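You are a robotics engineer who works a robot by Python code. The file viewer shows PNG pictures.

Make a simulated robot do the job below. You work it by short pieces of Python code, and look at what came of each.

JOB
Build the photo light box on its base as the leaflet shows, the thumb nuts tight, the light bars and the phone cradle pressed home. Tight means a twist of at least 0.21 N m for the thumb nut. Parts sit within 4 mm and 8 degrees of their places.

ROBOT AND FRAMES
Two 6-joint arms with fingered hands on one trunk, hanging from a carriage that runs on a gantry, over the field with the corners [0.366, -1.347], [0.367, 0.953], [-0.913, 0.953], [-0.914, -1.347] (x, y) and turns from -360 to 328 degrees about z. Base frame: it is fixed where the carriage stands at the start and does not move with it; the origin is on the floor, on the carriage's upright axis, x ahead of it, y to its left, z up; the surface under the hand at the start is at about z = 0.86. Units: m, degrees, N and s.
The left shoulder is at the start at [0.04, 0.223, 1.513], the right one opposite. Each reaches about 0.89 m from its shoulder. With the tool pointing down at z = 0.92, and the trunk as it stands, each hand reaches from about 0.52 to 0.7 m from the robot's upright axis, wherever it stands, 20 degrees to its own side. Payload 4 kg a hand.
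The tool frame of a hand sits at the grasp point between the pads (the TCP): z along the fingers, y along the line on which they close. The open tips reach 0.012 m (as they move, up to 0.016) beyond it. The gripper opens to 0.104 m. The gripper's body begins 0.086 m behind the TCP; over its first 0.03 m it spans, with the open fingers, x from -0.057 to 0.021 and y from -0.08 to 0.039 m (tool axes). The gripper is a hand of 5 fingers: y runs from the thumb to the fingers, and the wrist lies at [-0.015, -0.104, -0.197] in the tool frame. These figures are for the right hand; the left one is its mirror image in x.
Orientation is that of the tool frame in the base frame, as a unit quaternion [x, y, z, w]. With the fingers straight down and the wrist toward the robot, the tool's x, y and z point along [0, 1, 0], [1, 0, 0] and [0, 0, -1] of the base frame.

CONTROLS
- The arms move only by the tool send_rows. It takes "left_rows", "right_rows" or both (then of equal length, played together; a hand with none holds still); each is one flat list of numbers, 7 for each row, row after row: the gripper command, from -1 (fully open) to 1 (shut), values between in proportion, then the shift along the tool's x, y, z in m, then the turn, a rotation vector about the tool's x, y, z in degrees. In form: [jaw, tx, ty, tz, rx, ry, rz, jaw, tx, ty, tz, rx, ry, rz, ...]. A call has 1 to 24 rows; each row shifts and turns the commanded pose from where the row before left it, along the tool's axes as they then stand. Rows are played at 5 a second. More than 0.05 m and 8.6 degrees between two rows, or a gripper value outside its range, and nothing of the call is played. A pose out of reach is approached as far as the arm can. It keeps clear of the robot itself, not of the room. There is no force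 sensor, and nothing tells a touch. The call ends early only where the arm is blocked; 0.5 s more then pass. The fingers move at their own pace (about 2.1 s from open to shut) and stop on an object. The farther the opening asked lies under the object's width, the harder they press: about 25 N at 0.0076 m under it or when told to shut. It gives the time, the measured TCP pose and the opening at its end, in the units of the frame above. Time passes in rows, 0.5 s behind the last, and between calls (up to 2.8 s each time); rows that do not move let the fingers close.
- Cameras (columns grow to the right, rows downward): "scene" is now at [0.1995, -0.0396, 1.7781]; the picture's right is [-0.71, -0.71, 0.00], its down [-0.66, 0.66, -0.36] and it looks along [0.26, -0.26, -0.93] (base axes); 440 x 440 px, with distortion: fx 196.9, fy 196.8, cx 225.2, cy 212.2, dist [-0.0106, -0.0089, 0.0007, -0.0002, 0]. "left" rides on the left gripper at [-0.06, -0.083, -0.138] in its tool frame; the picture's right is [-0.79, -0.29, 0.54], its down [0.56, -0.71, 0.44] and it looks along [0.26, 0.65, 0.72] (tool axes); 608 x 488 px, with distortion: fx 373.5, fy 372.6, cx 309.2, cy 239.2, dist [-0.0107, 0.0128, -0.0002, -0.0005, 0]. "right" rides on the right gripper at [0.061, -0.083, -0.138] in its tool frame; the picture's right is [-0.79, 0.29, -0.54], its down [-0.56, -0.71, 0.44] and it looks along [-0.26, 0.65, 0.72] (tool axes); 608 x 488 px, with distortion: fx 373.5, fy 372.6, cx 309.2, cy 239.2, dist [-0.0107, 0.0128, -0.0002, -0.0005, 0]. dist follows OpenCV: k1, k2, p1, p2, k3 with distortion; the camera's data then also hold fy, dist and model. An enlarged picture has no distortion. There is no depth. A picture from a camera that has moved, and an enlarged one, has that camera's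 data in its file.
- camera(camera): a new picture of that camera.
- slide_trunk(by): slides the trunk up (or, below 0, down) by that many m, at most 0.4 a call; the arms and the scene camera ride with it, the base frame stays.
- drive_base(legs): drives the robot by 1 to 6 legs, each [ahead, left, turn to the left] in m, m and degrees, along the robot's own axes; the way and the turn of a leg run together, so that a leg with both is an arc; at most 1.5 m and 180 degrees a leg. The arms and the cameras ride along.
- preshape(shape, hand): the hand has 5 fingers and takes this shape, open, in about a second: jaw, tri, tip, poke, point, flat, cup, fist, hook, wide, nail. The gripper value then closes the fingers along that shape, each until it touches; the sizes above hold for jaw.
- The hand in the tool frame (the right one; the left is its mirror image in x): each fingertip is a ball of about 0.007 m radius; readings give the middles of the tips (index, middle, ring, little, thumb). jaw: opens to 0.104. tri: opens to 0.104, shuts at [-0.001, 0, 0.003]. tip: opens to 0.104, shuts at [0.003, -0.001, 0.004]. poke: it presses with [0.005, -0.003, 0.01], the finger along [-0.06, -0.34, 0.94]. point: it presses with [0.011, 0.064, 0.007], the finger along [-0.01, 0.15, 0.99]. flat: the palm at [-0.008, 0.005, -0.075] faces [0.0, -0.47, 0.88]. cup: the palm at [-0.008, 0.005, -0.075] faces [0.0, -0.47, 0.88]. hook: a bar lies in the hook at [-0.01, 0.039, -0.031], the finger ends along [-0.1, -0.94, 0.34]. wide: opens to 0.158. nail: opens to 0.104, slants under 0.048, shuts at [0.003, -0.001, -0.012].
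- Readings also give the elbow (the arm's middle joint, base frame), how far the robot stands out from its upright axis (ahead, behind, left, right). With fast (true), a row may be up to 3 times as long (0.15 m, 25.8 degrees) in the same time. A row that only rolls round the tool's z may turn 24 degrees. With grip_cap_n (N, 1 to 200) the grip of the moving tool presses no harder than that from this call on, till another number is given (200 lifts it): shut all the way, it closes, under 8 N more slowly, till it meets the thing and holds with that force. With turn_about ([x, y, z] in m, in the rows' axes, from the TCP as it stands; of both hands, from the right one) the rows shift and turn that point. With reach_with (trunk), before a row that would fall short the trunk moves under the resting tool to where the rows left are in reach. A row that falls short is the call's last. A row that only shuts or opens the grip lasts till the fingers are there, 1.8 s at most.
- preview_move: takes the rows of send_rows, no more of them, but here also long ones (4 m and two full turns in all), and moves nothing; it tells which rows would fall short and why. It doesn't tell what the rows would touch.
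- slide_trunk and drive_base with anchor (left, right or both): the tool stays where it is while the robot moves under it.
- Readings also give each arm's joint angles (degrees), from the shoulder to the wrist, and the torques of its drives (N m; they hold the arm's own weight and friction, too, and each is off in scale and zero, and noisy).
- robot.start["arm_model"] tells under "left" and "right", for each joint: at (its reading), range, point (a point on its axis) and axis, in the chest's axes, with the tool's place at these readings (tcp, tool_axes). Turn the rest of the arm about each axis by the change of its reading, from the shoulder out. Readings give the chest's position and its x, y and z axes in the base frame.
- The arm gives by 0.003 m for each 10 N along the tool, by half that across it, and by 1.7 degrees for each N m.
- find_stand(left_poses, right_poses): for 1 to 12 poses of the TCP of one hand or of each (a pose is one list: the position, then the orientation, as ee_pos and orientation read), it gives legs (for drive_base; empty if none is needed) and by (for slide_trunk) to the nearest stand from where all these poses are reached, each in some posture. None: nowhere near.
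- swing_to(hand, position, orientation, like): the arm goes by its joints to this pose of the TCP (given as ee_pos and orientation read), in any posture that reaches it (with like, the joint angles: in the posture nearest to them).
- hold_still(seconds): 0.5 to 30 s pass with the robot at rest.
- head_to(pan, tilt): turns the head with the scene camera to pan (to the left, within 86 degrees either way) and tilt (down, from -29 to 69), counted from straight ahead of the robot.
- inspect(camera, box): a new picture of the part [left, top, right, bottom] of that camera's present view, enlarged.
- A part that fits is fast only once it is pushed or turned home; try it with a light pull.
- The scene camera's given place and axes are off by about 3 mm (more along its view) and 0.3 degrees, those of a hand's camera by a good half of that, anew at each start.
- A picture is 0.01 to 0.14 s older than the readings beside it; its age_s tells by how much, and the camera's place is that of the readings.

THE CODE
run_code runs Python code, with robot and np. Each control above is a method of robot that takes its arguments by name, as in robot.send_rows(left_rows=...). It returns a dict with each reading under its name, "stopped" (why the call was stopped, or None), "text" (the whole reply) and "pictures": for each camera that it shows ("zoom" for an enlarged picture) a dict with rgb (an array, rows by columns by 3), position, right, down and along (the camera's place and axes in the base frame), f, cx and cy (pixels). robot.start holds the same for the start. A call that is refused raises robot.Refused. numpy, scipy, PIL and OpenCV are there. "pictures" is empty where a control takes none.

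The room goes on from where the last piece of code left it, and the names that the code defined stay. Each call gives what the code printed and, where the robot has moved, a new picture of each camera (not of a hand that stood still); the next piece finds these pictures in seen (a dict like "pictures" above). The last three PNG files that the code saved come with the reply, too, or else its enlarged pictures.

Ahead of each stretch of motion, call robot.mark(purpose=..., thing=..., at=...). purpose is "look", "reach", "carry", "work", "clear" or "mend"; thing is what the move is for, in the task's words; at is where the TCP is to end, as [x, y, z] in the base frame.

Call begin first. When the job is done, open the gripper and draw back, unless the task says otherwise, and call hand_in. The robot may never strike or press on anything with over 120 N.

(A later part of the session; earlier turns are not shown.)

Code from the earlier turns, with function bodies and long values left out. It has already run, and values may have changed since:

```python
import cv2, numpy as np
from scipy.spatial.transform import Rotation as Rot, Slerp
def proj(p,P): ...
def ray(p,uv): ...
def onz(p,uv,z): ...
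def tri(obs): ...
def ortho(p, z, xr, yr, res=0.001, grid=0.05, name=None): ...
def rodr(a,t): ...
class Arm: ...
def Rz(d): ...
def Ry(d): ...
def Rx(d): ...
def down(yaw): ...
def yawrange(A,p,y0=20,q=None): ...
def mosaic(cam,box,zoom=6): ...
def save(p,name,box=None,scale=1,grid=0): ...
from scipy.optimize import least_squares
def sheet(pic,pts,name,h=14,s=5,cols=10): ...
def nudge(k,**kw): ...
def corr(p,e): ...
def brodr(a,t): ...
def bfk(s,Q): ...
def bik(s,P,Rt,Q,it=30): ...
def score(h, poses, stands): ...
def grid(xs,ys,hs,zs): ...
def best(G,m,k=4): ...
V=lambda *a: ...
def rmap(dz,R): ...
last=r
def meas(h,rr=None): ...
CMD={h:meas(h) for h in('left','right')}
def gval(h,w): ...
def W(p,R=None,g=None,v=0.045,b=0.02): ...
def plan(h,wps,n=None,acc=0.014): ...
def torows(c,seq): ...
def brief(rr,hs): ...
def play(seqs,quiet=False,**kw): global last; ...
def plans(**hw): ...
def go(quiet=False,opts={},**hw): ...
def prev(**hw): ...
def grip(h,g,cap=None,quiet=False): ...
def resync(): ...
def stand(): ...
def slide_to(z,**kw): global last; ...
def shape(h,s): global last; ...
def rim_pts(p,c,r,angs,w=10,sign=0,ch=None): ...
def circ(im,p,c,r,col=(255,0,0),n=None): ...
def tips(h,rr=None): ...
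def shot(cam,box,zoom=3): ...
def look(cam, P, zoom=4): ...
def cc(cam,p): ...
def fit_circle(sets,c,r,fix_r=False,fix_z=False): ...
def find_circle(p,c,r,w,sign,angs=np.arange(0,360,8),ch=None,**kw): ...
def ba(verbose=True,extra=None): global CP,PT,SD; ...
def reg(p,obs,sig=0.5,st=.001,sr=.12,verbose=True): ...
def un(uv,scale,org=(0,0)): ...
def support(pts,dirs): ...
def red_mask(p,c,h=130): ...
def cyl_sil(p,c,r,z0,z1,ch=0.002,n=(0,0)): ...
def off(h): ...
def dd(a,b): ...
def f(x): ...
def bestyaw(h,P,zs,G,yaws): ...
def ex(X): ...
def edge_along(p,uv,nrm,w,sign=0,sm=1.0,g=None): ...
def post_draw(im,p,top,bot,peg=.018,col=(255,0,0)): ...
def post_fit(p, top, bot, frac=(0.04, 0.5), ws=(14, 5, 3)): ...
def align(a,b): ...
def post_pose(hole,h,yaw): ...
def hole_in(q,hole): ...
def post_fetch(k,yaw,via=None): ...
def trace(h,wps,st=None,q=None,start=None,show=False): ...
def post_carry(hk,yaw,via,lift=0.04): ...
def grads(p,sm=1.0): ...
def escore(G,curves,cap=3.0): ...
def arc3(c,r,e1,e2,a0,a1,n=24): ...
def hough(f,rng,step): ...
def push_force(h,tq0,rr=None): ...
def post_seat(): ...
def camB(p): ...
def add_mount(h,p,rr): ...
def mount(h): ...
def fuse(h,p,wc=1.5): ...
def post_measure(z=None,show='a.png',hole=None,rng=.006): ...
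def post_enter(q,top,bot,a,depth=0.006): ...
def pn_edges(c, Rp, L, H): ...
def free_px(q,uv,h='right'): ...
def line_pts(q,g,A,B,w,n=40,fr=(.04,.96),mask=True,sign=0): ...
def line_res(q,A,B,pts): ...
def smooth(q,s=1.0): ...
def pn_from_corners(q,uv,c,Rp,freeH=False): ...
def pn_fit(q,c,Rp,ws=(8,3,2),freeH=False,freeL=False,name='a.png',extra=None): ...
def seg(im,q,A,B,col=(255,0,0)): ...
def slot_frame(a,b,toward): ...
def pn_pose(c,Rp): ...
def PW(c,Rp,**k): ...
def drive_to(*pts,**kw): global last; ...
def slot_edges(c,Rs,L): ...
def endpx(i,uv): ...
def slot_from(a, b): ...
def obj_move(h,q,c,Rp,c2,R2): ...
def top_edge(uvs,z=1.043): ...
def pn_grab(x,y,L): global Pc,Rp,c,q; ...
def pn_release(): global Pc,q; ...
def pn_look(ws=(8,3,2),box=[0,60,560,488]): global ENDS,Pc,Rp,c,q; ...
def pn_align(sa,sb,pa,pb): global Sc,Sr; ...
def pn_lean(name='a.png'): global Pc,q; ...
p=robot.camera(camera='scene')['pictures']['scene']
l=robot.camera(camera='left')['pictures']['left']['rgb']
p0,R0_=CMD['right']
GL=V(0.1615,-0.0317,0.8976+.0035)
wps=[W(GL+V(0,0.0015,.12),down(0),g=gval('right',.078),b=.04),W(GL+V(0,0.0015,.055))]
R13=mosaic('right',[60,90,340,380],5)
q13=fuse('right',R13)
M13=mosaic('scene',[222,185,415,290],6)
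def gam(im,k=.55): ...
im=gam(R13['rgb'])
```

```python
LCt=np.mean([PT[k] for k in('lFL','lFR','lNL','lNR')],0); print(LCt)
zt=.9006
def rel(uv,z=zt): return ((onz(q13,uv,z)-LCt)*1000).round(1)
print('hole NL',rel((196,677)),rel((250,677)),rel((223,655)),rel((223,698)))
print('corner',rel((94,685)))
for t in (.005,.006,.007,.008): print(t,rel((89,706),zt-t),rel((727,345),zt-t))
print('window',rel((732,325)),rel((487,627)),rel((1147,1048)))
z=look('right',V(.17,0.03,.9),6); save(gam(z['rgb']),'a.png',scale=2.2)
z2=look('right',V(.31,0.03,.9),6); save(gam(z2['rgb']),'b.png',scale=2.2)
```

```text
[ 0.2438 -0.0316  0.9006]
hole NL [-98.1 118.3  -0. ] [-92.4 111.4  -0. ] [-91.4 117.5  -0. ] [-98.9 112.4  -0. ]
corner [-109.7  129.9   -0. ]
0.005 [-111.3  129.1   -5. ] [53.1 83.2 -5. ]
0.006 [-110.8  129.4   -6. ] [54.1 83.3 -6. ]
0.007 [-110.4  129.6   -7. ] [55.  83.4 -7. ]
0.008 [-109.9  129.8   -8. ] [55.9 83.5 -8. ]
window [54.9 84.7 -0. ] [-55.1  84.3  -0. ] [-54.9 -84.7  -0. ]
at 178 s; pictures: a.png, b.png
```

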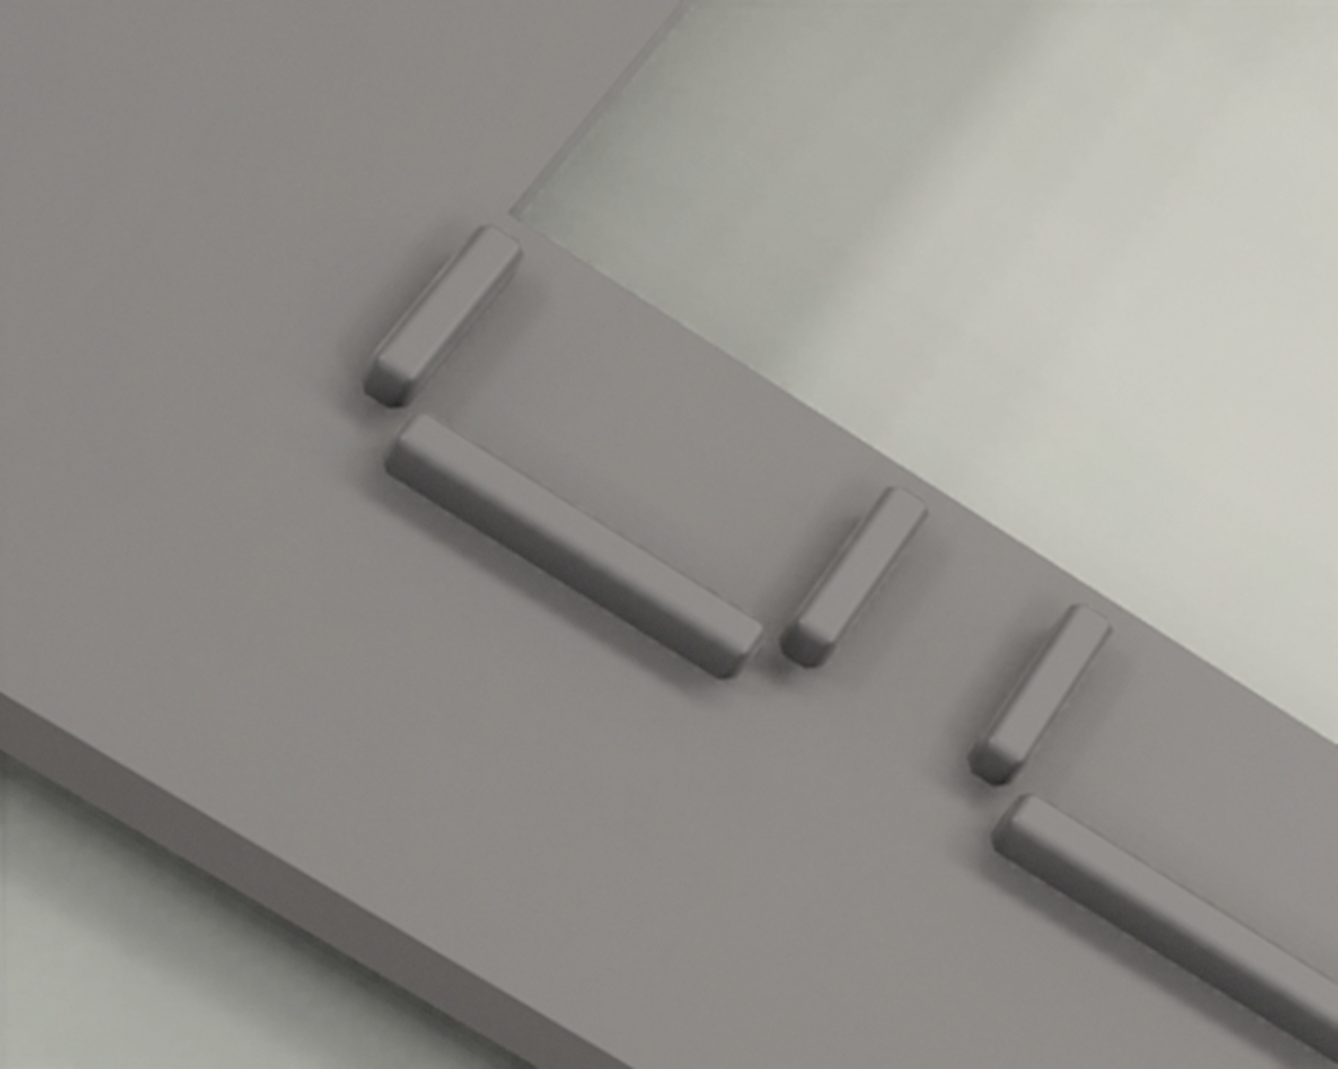

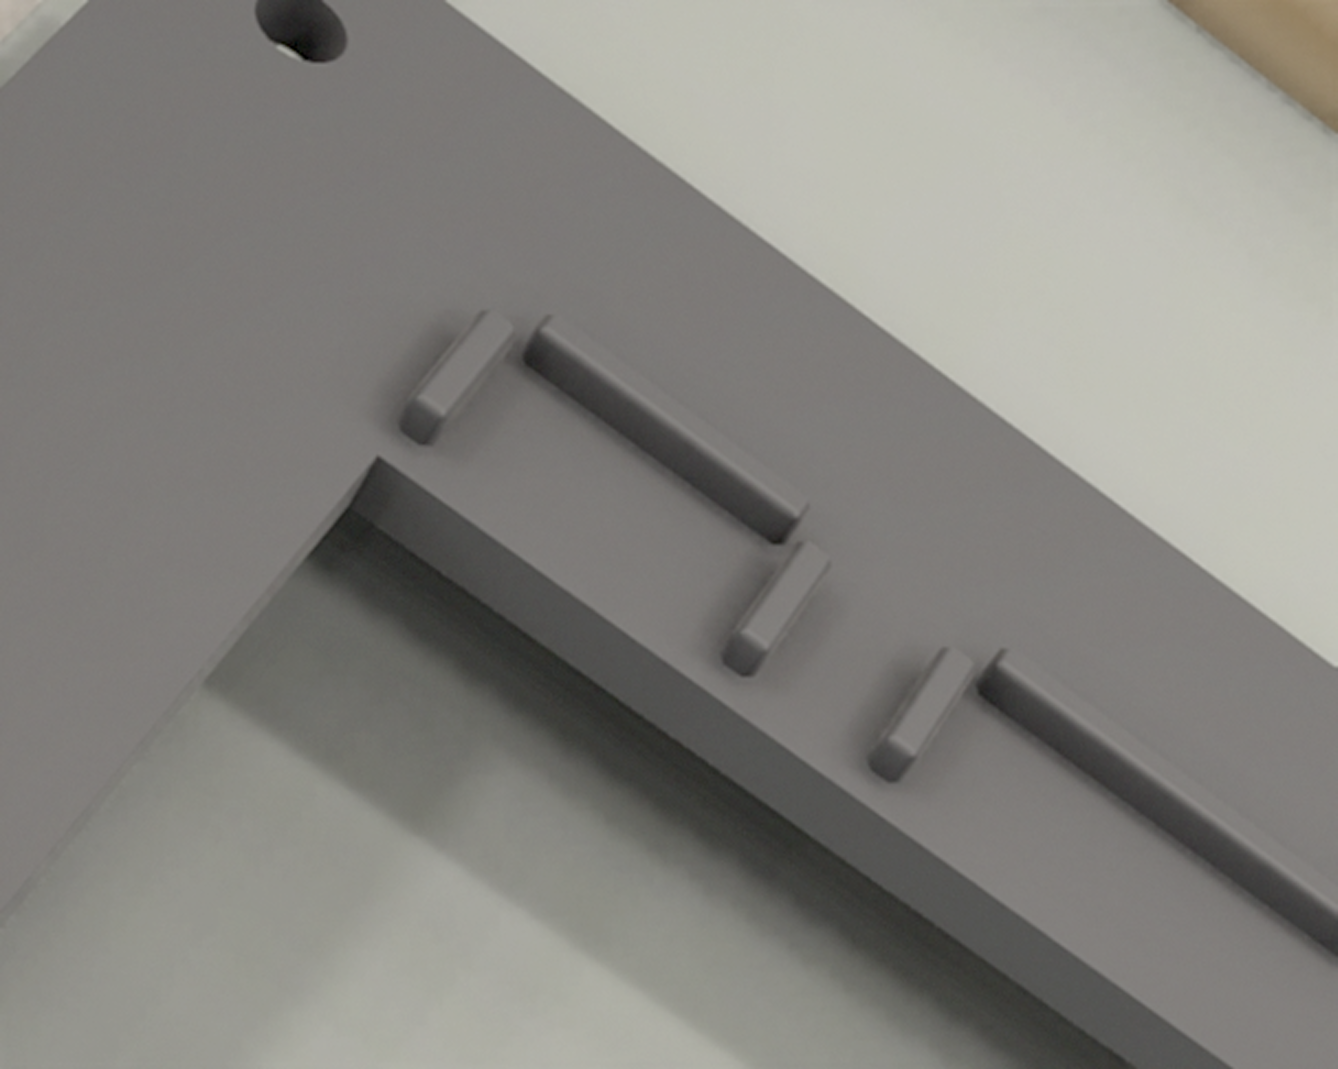

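```python
GL=V(LCt[0]-.0825,LCt[1]+.001,.8988)
robot.mark(purpose='reach',thing='lid',at=[float(x) for x in GL])
wps=[W(GL+V(0,0,.09),down(0),g=gval('right',.076),b=.05),W(GL+V(0,0,.02),b=.005),W(GL,v=.015)]
print(trace('right',wps)); go(right=wps)
print(last['right_fingertips'])
LH=.008
def lid_edges(c,R):
    e=lambda a,b,z=0:c+R@V(a/1000,b/1000,z)
    return dict(nt=(e(-110,130),e(-110,-130)),nb=(e(-110,130,-LH),e(-110,-130,-LH)),ft=(e(110,130),e(110,-130)),lt=(e(-110,130),e(110,130)),rt=(e(-110,-130),e(110,-130)),
      wf=(e(55,85),e(55,-85)),wfb=(e(55,85,-LH),e(55,-85,-LH)),wl=(e(-55,85),e(55,85)),wr=(e(-55,-85),e(55,-85)),wn=(e(-55,85),e(-55,-85)))
HOL=dict(FL=V(.095,.115,0),FR=V(.095,-.115,0),NL=V(-.095,.115,0),NR=V(-.095,-.115,0))
def lid_draw(im,q,c,R,col=(255,0,0)):
    for A,B in lid_edges(c,R).values():
        P=A+np.linspace(0,1,12)[:,None]*(B-A); ok=(P-q['position'])@q['along']>.03
        for i in range(11):
            if ok[i] and ok[i+1]: seg(im,q,P[i],P[i+1],col)
    for h in HOL.values(): circ(im,q,c+R@h,.0045,col,n=R[:,2])
Pc=mosaic('right',[0,0,608,488],3); q=fuse('right',Pc); im=gam(Pc['rgb']); lid_draw(im,q,LCt,Rz(-.05)); save(im,'a.png',scale=.85)
```

```text
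{'n': 9, 'minm': np.float64(0.96), 'endm': np.float64(1.43), 'maxdq': np.float64(10.3), 'q': array([  4.,  -2.,  77.,  -2., -44.,   0.])}
["right joints allow a turn about the tool's z of: [120.0, -100.0]"]
right t 180.2 p [ 0.162  -0.0291  0.9   ] err mm [0.7 1.5 1.2] deg [-0.1  0.1 -0.1] open 0.0714 q [4.2, -1.7, 0.0, 77.2, -2.1, -44.4, 0.5] tq [7.36, 0.18, -0.02, 7.55, -0.9, 1.14, 0.05]
[[0.0102, 0.0455, 0.0039], [-0.0102, 0.044, 0.0034], [-0.0253, -0.0068, -0.0557], [-0.0422, -0.0105, -0.0617], [0.0002, -0.0445, 0.0033]]
at 180 s; pictures: scene, right, a.png
```

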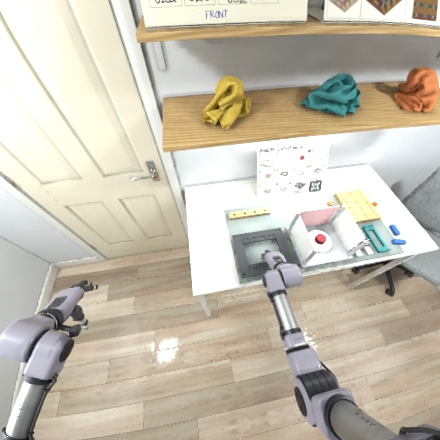

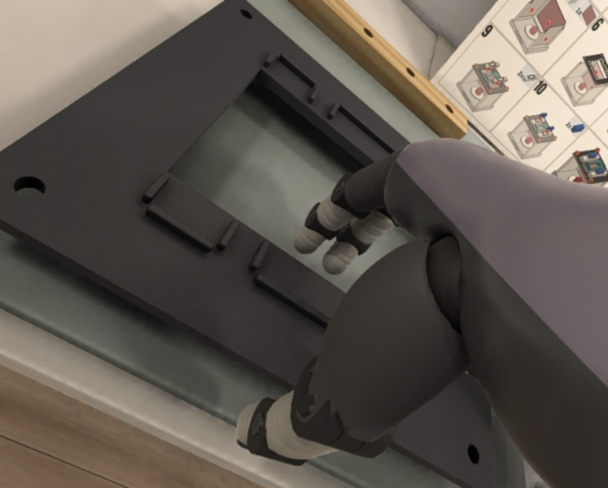

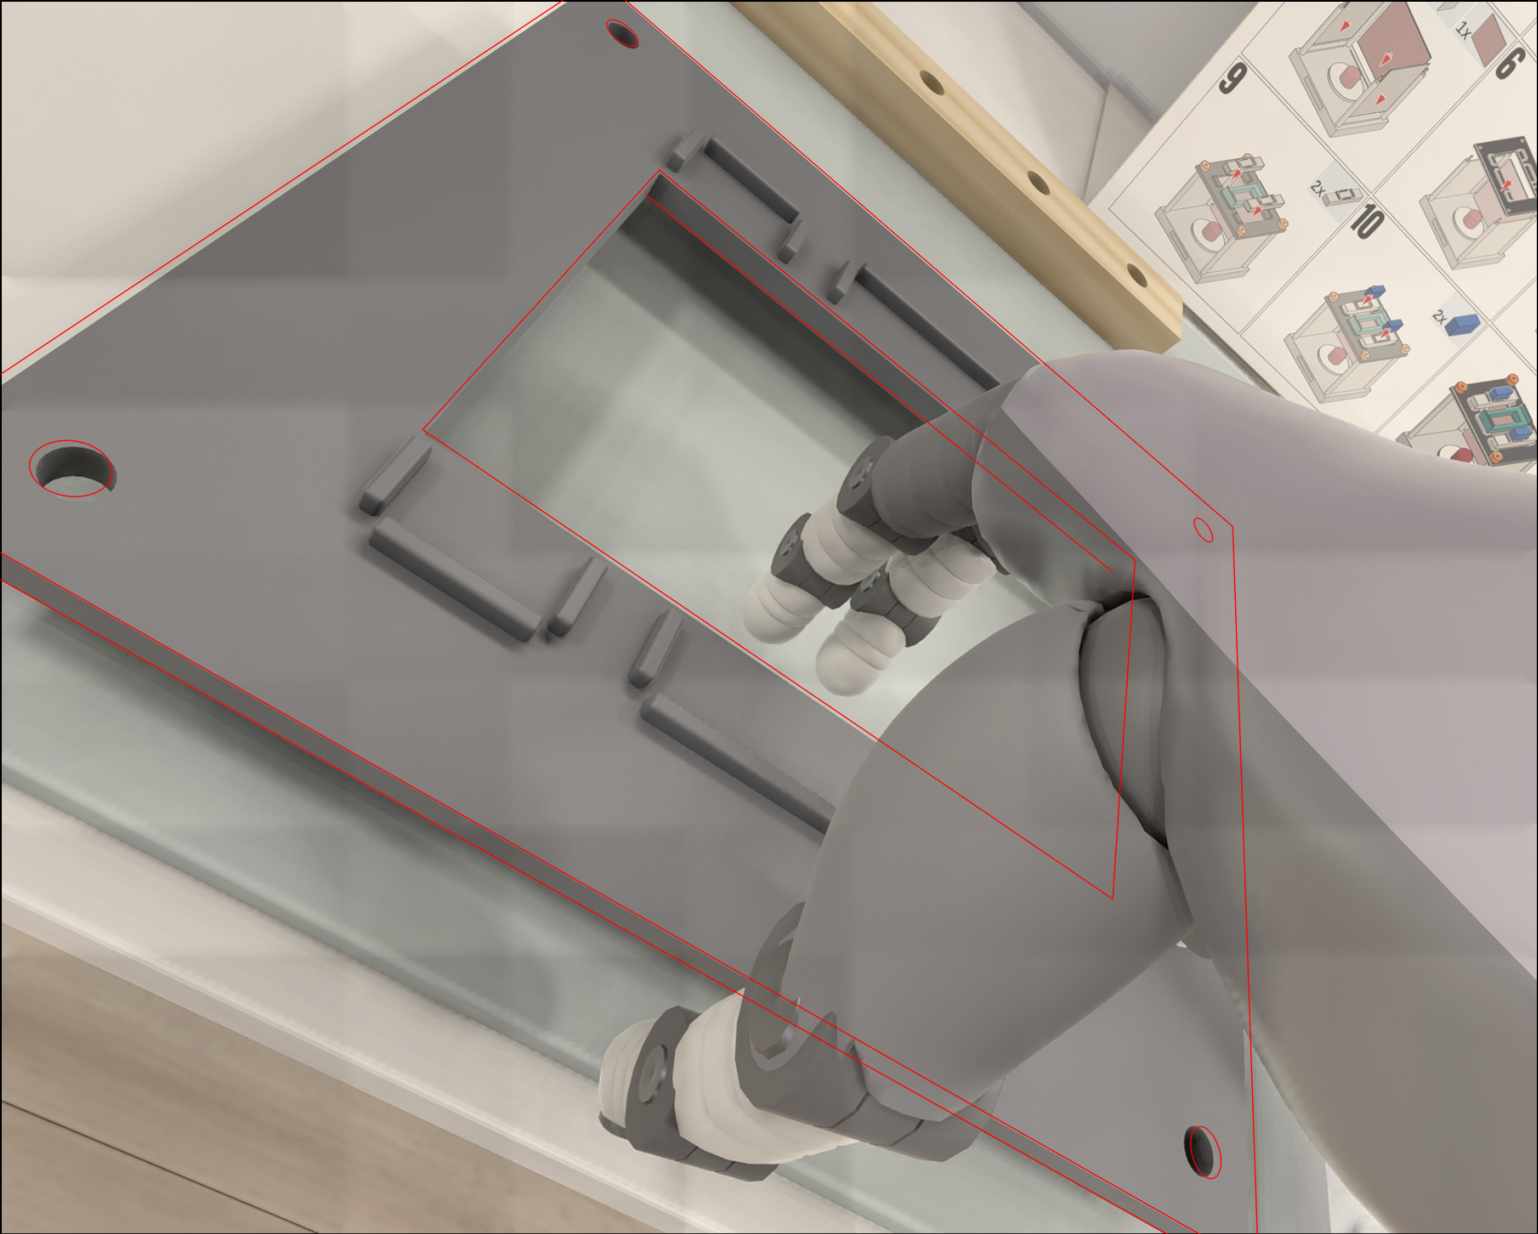

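```python
LID={}
def lid_pts(q,g,c,R,w):
    E=lid_edges(c,R); pts={}
    spec=dict(nt=[(.09,.42),(.7,.8)],nb=[(.09,.42),(.7,.8)],lt=[(.08,.95)],ft=[(.02,.5)],wf=[(.02,.5)],wn=[(.03,.4)])
    for k,frs in spec.items():
        pts[k]=np.vstack([line_pts(q,g,*E[k],w,n=25,fr=fr,mask=False) for fr in frs])
    return pts
def hole_pts(q,g,c,R,k,w,angs):
    a=np.radians(angs); P=c+(HOL[k]+.0045*np.c_[np.cos(a),np.sin(a),0*a])@R.T; P2=c+(HOL[k]+.0045*np.c_[np.cos(a+.01),np.sin(a+.01),0*a])@R.T
    uv=proj(q,P); t=proj(q,P2)-uv; n=np.c_[t[:,1],-t[:,0]]; n/=np.linalg.norm(n,axis=1)[:,None]
    return edge_along(q,uv,n,w,0,g=g)
def hole_res(q,c,R,k,pts):
    n=R[:,2]; out=[]
    for uv in pts:
        d=ray(q,uv); t=((c-q['position'])@n)/(d@n); X=R.T@(q['position']+t*d-c)-HOL[k]; 
        out.append((np.linalg.norm(X[:2])-.0045)*q['f']/t*.7)
    return np.array(out)
def lid_fit(q,c,R,ws=(14,6,3,2),name='a.png',extra=None,holes=('NL','NR','FL')):
    g=smooth(q)
    for w in ws:
        pts=lid_pts(q,g,c,R,w); hp={k:hole_pts(q,g,c,R,k,min(w,5),np.arange(0,360,12)) for k in holes} if w<=6 else {}
        def f(x):
            c2,R2=c+x[:3],Rot.from_rotvec(x[3:6]).as_matrix()@R; E=lid_edges(c2,R2)
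            return np.concatenate([line_res(q,*E[k],pts[k]) for k in pts]+[hole_res(q,c2,R2,k,hp[k]) for k in hp])
        s=least_squares(f,np.zeros(6),x_scale=.001,loss='cauchy',f_scale=max(.7,w/6)); c=c+s.x[:3]; R=Rot.from_rotvec(s.x[3:6]).as_matrix()@R
    LID['c']=q['tR'].T@(c-q['tp']); LID['R']=q['tR'].T@R
    print('lid top centre',c,'rot',Rot.from_matrix(R).as_rotvec(degrees=True).round(2),'res',np.median(np.abs(s.fun)).round(2),'TCP in lid mm',(R.T@(q['tp']-c)*1000).round(1),'rot vs hand',Rot.from_matrix(down(0)@LID['R']).as_rotvec(degrees=True).round(2))
    print('tips in lid mm',[((R.T@(q['tp']+q['tR']@np.array(t)-c))*1000).round(1) for t in np.array(last['right_fingertips'])[[0,1,4]]])
    im=gam(q['rgb']); lid_draw(im,q,c,R)
    if extra: extra(im)
    save(im,name,scale=.85); return c,R
c,Rp=lid_fit(q,LCt-V(0,0,.001),Rz(-.05))
```

```text
lid top centre [ 0.2443 -0.0321  0.8992] rot [ 0.12 -0.25 -0.07] res 0.2 TCP in lid mm [-82.6   2.3   0.4] rot vs hand [ 0.19 -0.28 -0.  ]
tips in lid mm [array([-37.1,  12.5,  -3.8]), array([-38.6,  -7.9,  -3.2]), array([-127.1,    2.5,   -2.7])]
at 180 s; pictures: a.png
```

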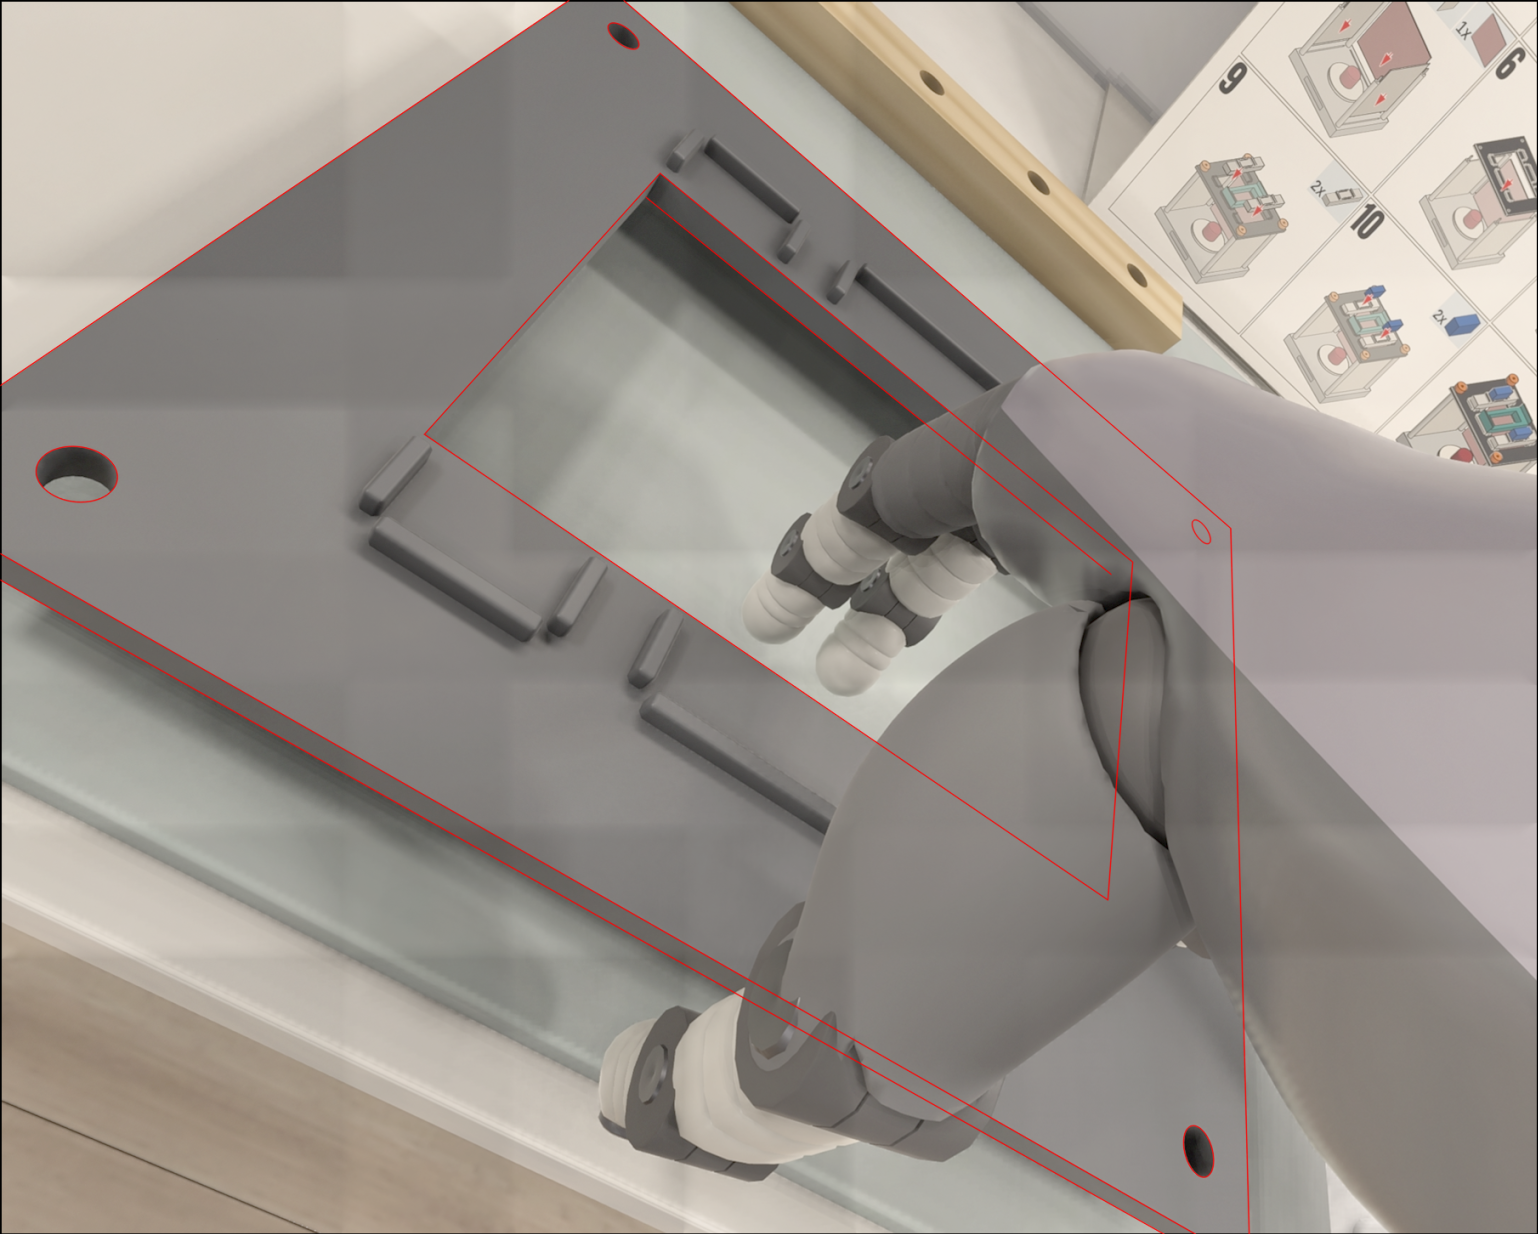

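```python
p0,R0_=CMD['right']; p1=p0+V(0,-.002,-.0015)
play({'right':[(p0+(p1-p0)*.5,R0_,gval('right',.066)),(p1,R0_,gval('right',.058)),(p1,R0_,1.)]},grip_cap_n=200)
print(last['right_fingertips']); tqL=np.array(last['right_joint torques'])
def lid_look(**kw):
    global Pc,q,c,Rp
    Pc=mosaic('right',[0,0,608,488],3); q=fuse('right',Pc)
    c,Rp=lid_fit(q,q['tp']+q['tR']@LID['c'],q['tR']@LID['R'],**kw)
lid_look()
```

```text
["right joints allow a turn about the tool's z of: [120.0, -100.0]"]
right t 182.8 p [ 0.1614 -0.0321  0.8963] err mm [ 0.1  0.5 -1. ] deg [ 0.   0.2 -0.1] open 0.0444 q [4.5, -1.3, 0.0, 76.5, -1.7, -44.0, 0.4] tq [7.69, 0.97, -0.21, 7.6, -0.78, 1.14, -0.02]
[[0.0081, 0.0311, 0.0037], [-0.0093, 0.031, 0.0024], [-0.0266, -0.004, -0.0643], [-0.0424, -0.0076, -0.07], [-0.0015, -0.0332, 0.0027]]
lid top centre [ 0.2423 -0.0364  0.9002] rot [ 0.23 -0.18  0.38] res 0.24 TCP in lid mm [-80.5   4.7  -2.8] rot vs hand [ 0.26 -0.27  0.46]
tips in lid mm [array([-49.4,  12.5,  -6.7]), array([-49.6,  -4.9,  -5.3]), array([-113.7,    3.4,   -5.4])]
at 183 s; pictures: scene, right, a.png
```

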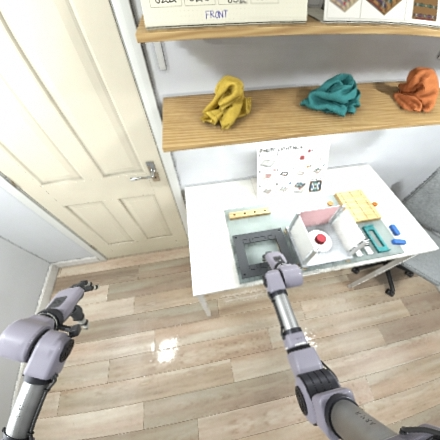

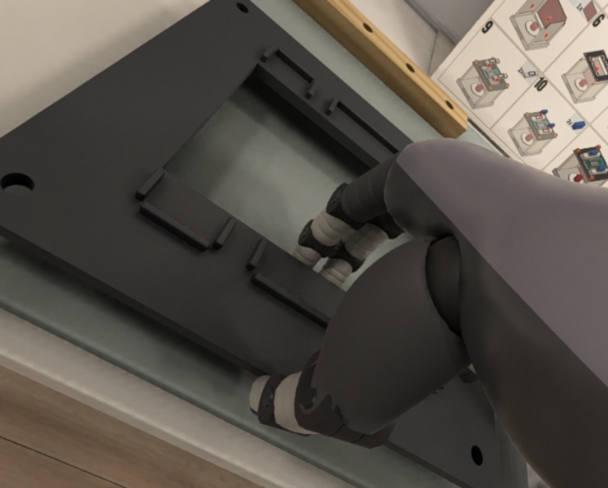

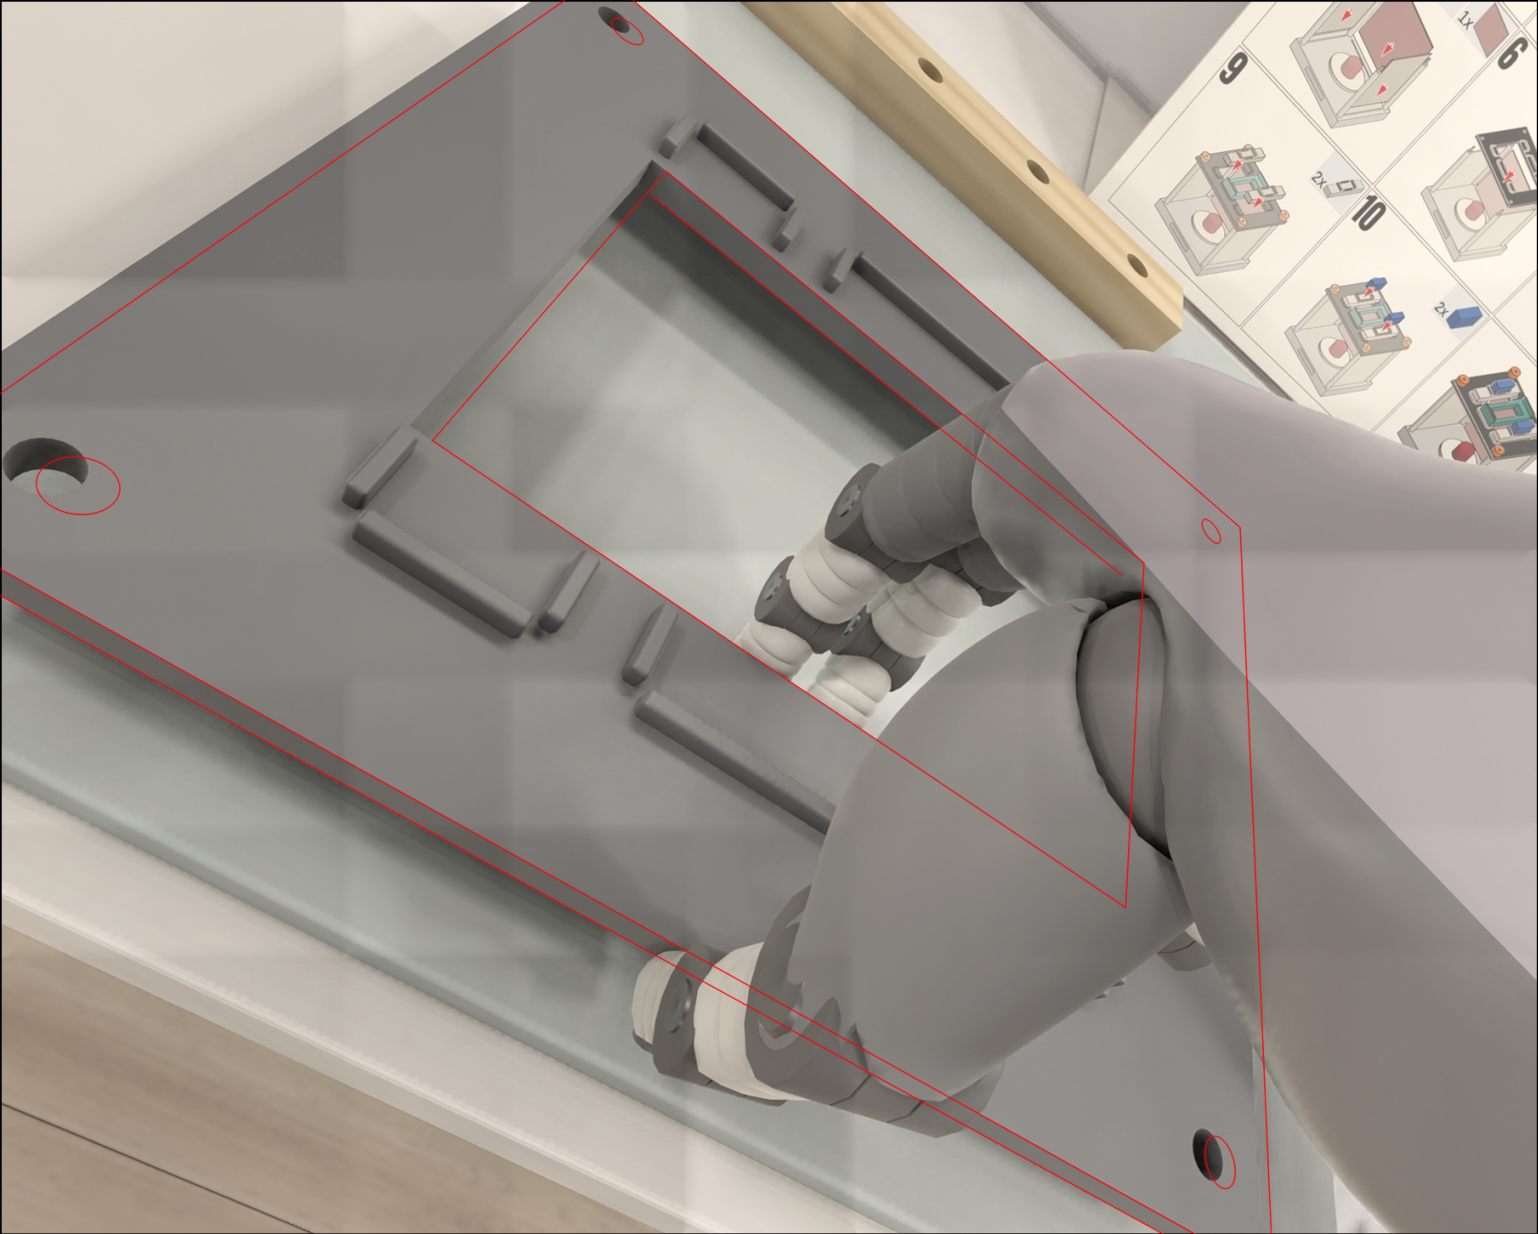

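```python
def lid_pts(q,g,c,R,w):
    E=lid_edges(c,R); pts={}
    spec=dict(nt=[(.09,.42),(.7,.8)],nb=[(.09,.42),(.7,.8)],lt=[(.12,.92)],ft=[(.03,.5)],wf=[(.02,.5)],wn=[(.03,.4)])
    for k,frs in spec.items():
        ww=w*4 if (w>10 and k in('lt','ft','wn')) else w
        if w>10 and k in('nt','nb','wf'): continue
        pts[k]=np.vstack([line_pts(q,g,*E[k],ww,n=25,fr=fr,mask=False) for fr in frs])
    if w>10: pts['nb']=np.vstack([line_pts(q,g,*E['nb'],w*3,n=25,fr=fr,mask=False) for fr in spec['nb']])
    return pts
def lid_fit(q,c,R,ws=(14,10,6,3,2),name='a.png',extra=None,holes=('NL','NR','FL')):
    g=smooth(q)
    for w in ws:
        pts=lid_pts(q,g,c,R,w); hp={k:hole_pts(q,g,c,R,k,min(w,5),np.arange(0,360,12)) for k in holes} if w<=6 else {}
        def f(x):
            c2,R2=c+x[:3],Rot.from_rotvec(x[3:6]).as_matrix()@R; E=lid_edges(c2,R2)
            return np.concatenate([line_res(q,*E[k],pts[k]) for k in pts]+[hole_res(q,c2,R2,k,hp[k]) for k in hp]+[x*V(300,300,300,50,50,50)*(w>10)])
        s=least_squares(f,np.zeros(6),x_scale=.001,loss='soft_l1' if w>6 else 'cauchy',f_scale=max(.7,w/6)); c=c+s.x[:3]; R=Rot.from_rotvec(s.x[3:6]).as_matrix()@R
    LID['c']=q['tR'].T@(c-q['tp']); LID['R']=q['tR'].T@R
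    print('lid top centre',c,'rot',Rot.from_matrix(R).as_rotvec(degrees=True).round(2),'res',np.median(np.abs(s.fun)).round(2),np.percentile(np.abs(s.fun),85).round(2),'TCP in lid mm',(R.T@(q['tp']-c)*1000).round(1),'rot vs hand',Rot.from_matrix(down(0)@LID['R']).as_rotvec(degrees=True).round(2))
    print('tips in lid mm',[((R.T@(q['tp']+q['tR']@np.array(t)-c))*1000).round(1) for t in np.array(last['right_fingertips'])[[0,1,4]]])
    im=gam(q['rgb']); lid_draw(im,q,c,R)
    if extra: extra(im)
    save(im,name,scale=.85); return c,R
c,Rp=lid_fit(q,c,Rp)
```

```text
lid top centre [ 0.2481 -0.0283  0.8951] rot [-0.57 -1.87  0.08] res 1.08 1.95 TCP in lid mm [-86.3  -3.8   4.8] rot vs hand [-0.54 -1.96  0.15]
tips in lid mm [array([-55.3,   4.3,   0.1]), array([-55.4, -13.1,   1.2]), array([-119.6,   -5.1,    3.2])]
at 183 s; pictures: a.png
```

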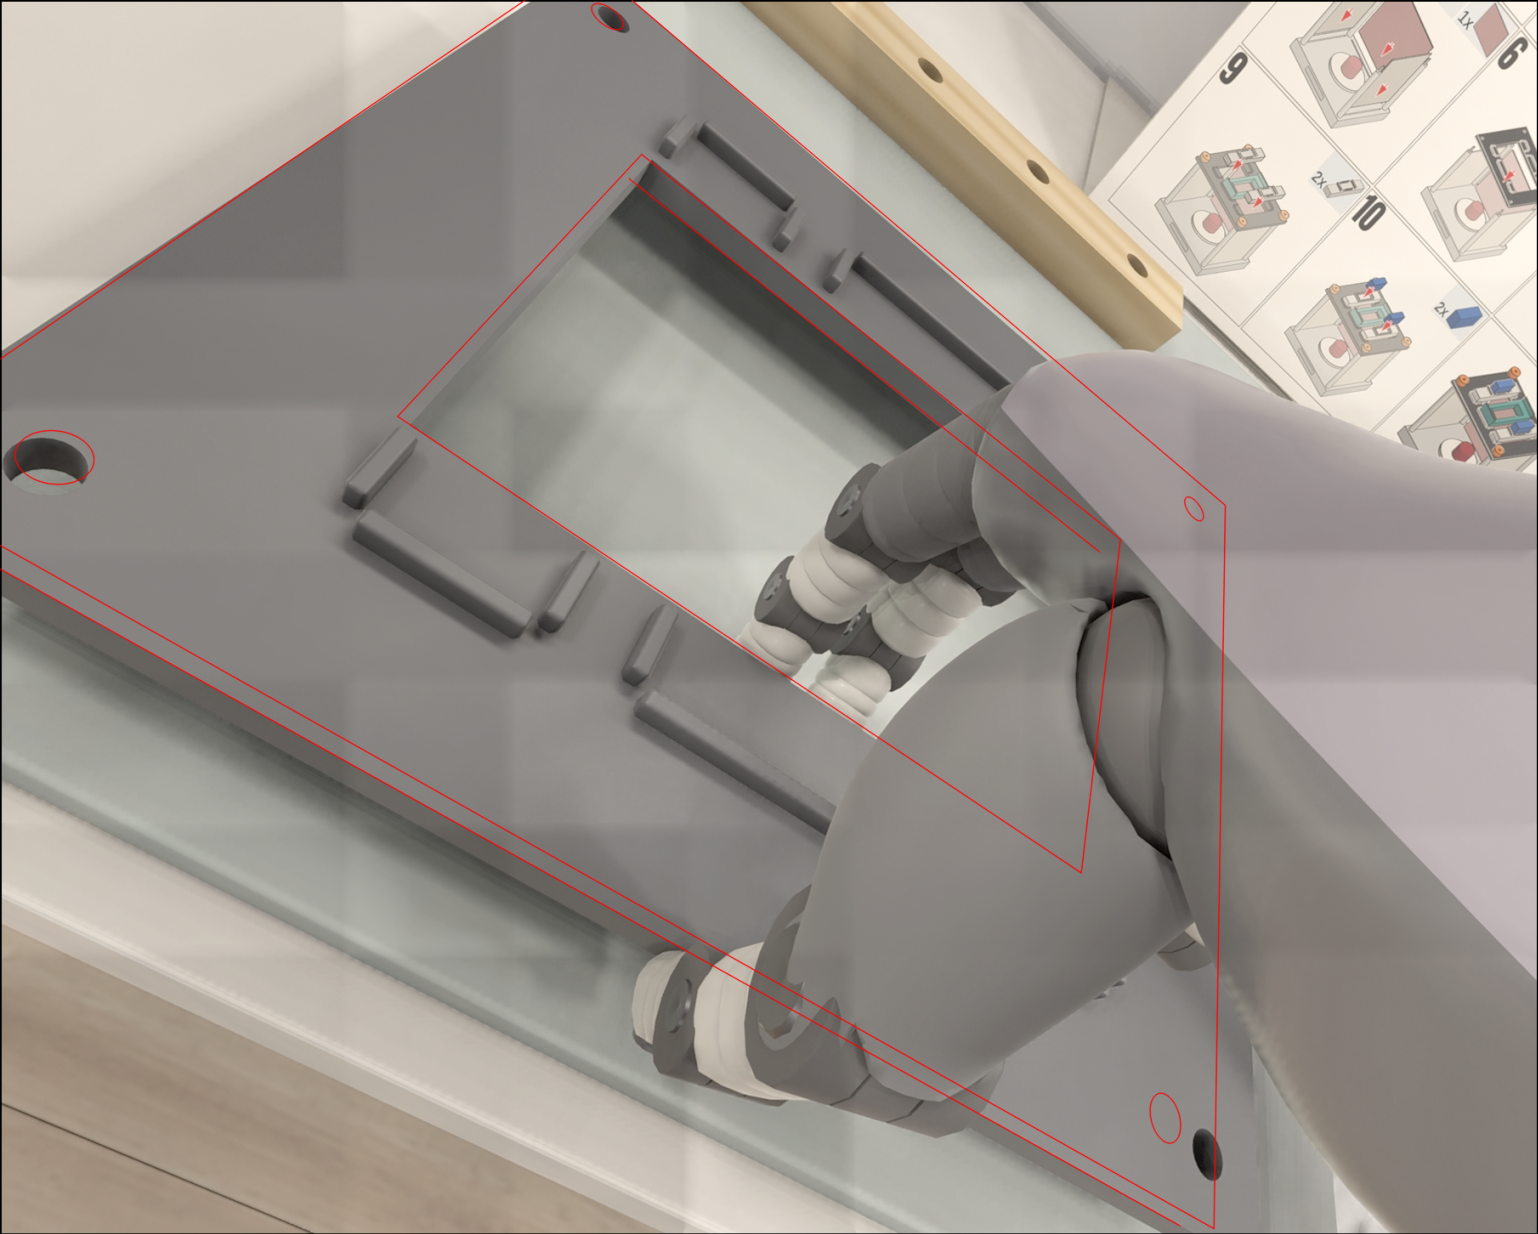

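```python
LP={**HOL,'wFL':V(.055,.085,0),'wNL':V(-.055,.085,0)}
def lid_seed(picks,sc=.85,**kw):
    global c,Rp
    X=np.array([LP[k] for k in picks]); U=np.array(list(picks.values()))/sc
    f=lambda x:(proj(q,c+x[:3]+X@(Rot.from_rotvec(x[3:]).as_matrix()@Rp).T)-U).ravel()
    s=least_squares(f,np.zeros(6),x_scale=.001); print('seed res',s.fun.round(1))
    c,Rp=lid_fit(q,c+s.x[:3],Rot.from_rotvec(s.x[3:]).as_matrix()@Rp,ws=(5,3,2),**kw)
lid_seed(dict(NL=(45,466),NR=(1207,1154),FL=(614,19),wFL=(653,160),wNL=(411,426)))
```

```text
seed res [ 1.4  0.3 -0.1  1.3 -0.5  0.1 -1.3 -1.  -0.5 -0.8]
lid top centre [ 0.2421 -0.0321  0.9004] rot [ 0.17 -0.13  0.37] res 0.22 0.49 TCP in lid mm [-80.4   0.4  -3.1] rot vs hand [ 0.2  -0.22  0.44]
tips in lid mm [array([-49.3,   8.3,  -6.9]), array([-49.5,  -9.1,  -5.6]), array([-113.6,   -0.8,   -5.7])]
at 183 s; pictures: a.png
```

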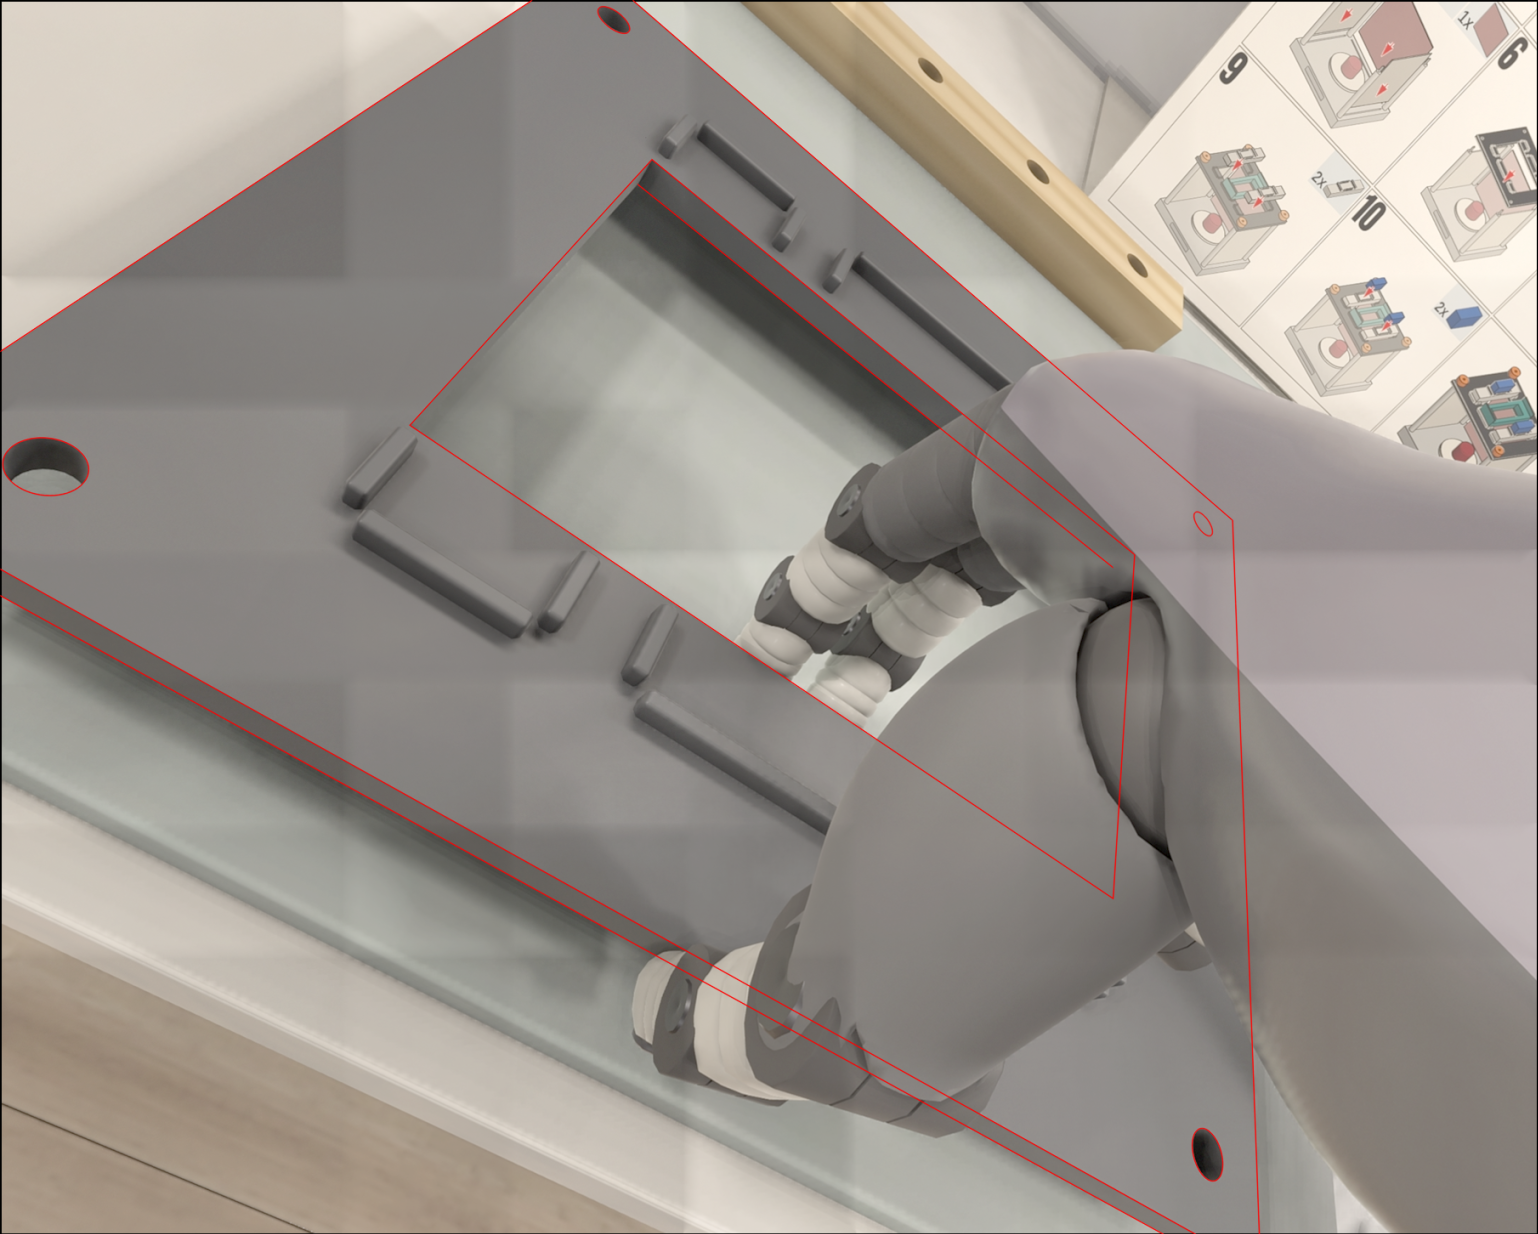

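```python
robot.mark(purpose='carry',thing='lid',at=[0.1633,-0.3211,1.0524])
p0,R0_=CMD['right']
go(right=[W(p0+V(0,0,.015),v=.006)])
print('N',push_force('right',tqL),last['right_fingertips'])
Pc=mosaic('right',[0,0,608,488],3); q=fuse('right',Pc)
c,Rp=q['tp']+q['tR']@LID['c'],q['tR']@LID['R']
im=gam(q['rgb']); lid_draw(im,q,c,Rp); save(im,'a.png',scale=.85)
```

```text
["right joints allow a turn about the tool's z of: [130.0, -110.0]"]
right t 183.8 p [ 0.1618 -0.0335  0.9125] err mm [ 0.5 -0.9  0.2] deg [-0.2  0.4 -0.2] open 0.0439 q [4.0, -1.3, 0.0, 80.1, -1.7, -47.5, 0.3] tq [8.61, 0.3, -0.43, 8.8, -0.94, 1.68, 0.03]
N -3.6974596727648206 [[0.0081, 0.0311, 0.0037], [-0.0099, 0.0312, 0.0036], [-0.0267, -0.0046, -0.064], [-0.0431, -0.0081, -0.0699], [-0.0015, -0.0332, 0.0027]]
at 184 s; pictures: scene, right, a.png
```

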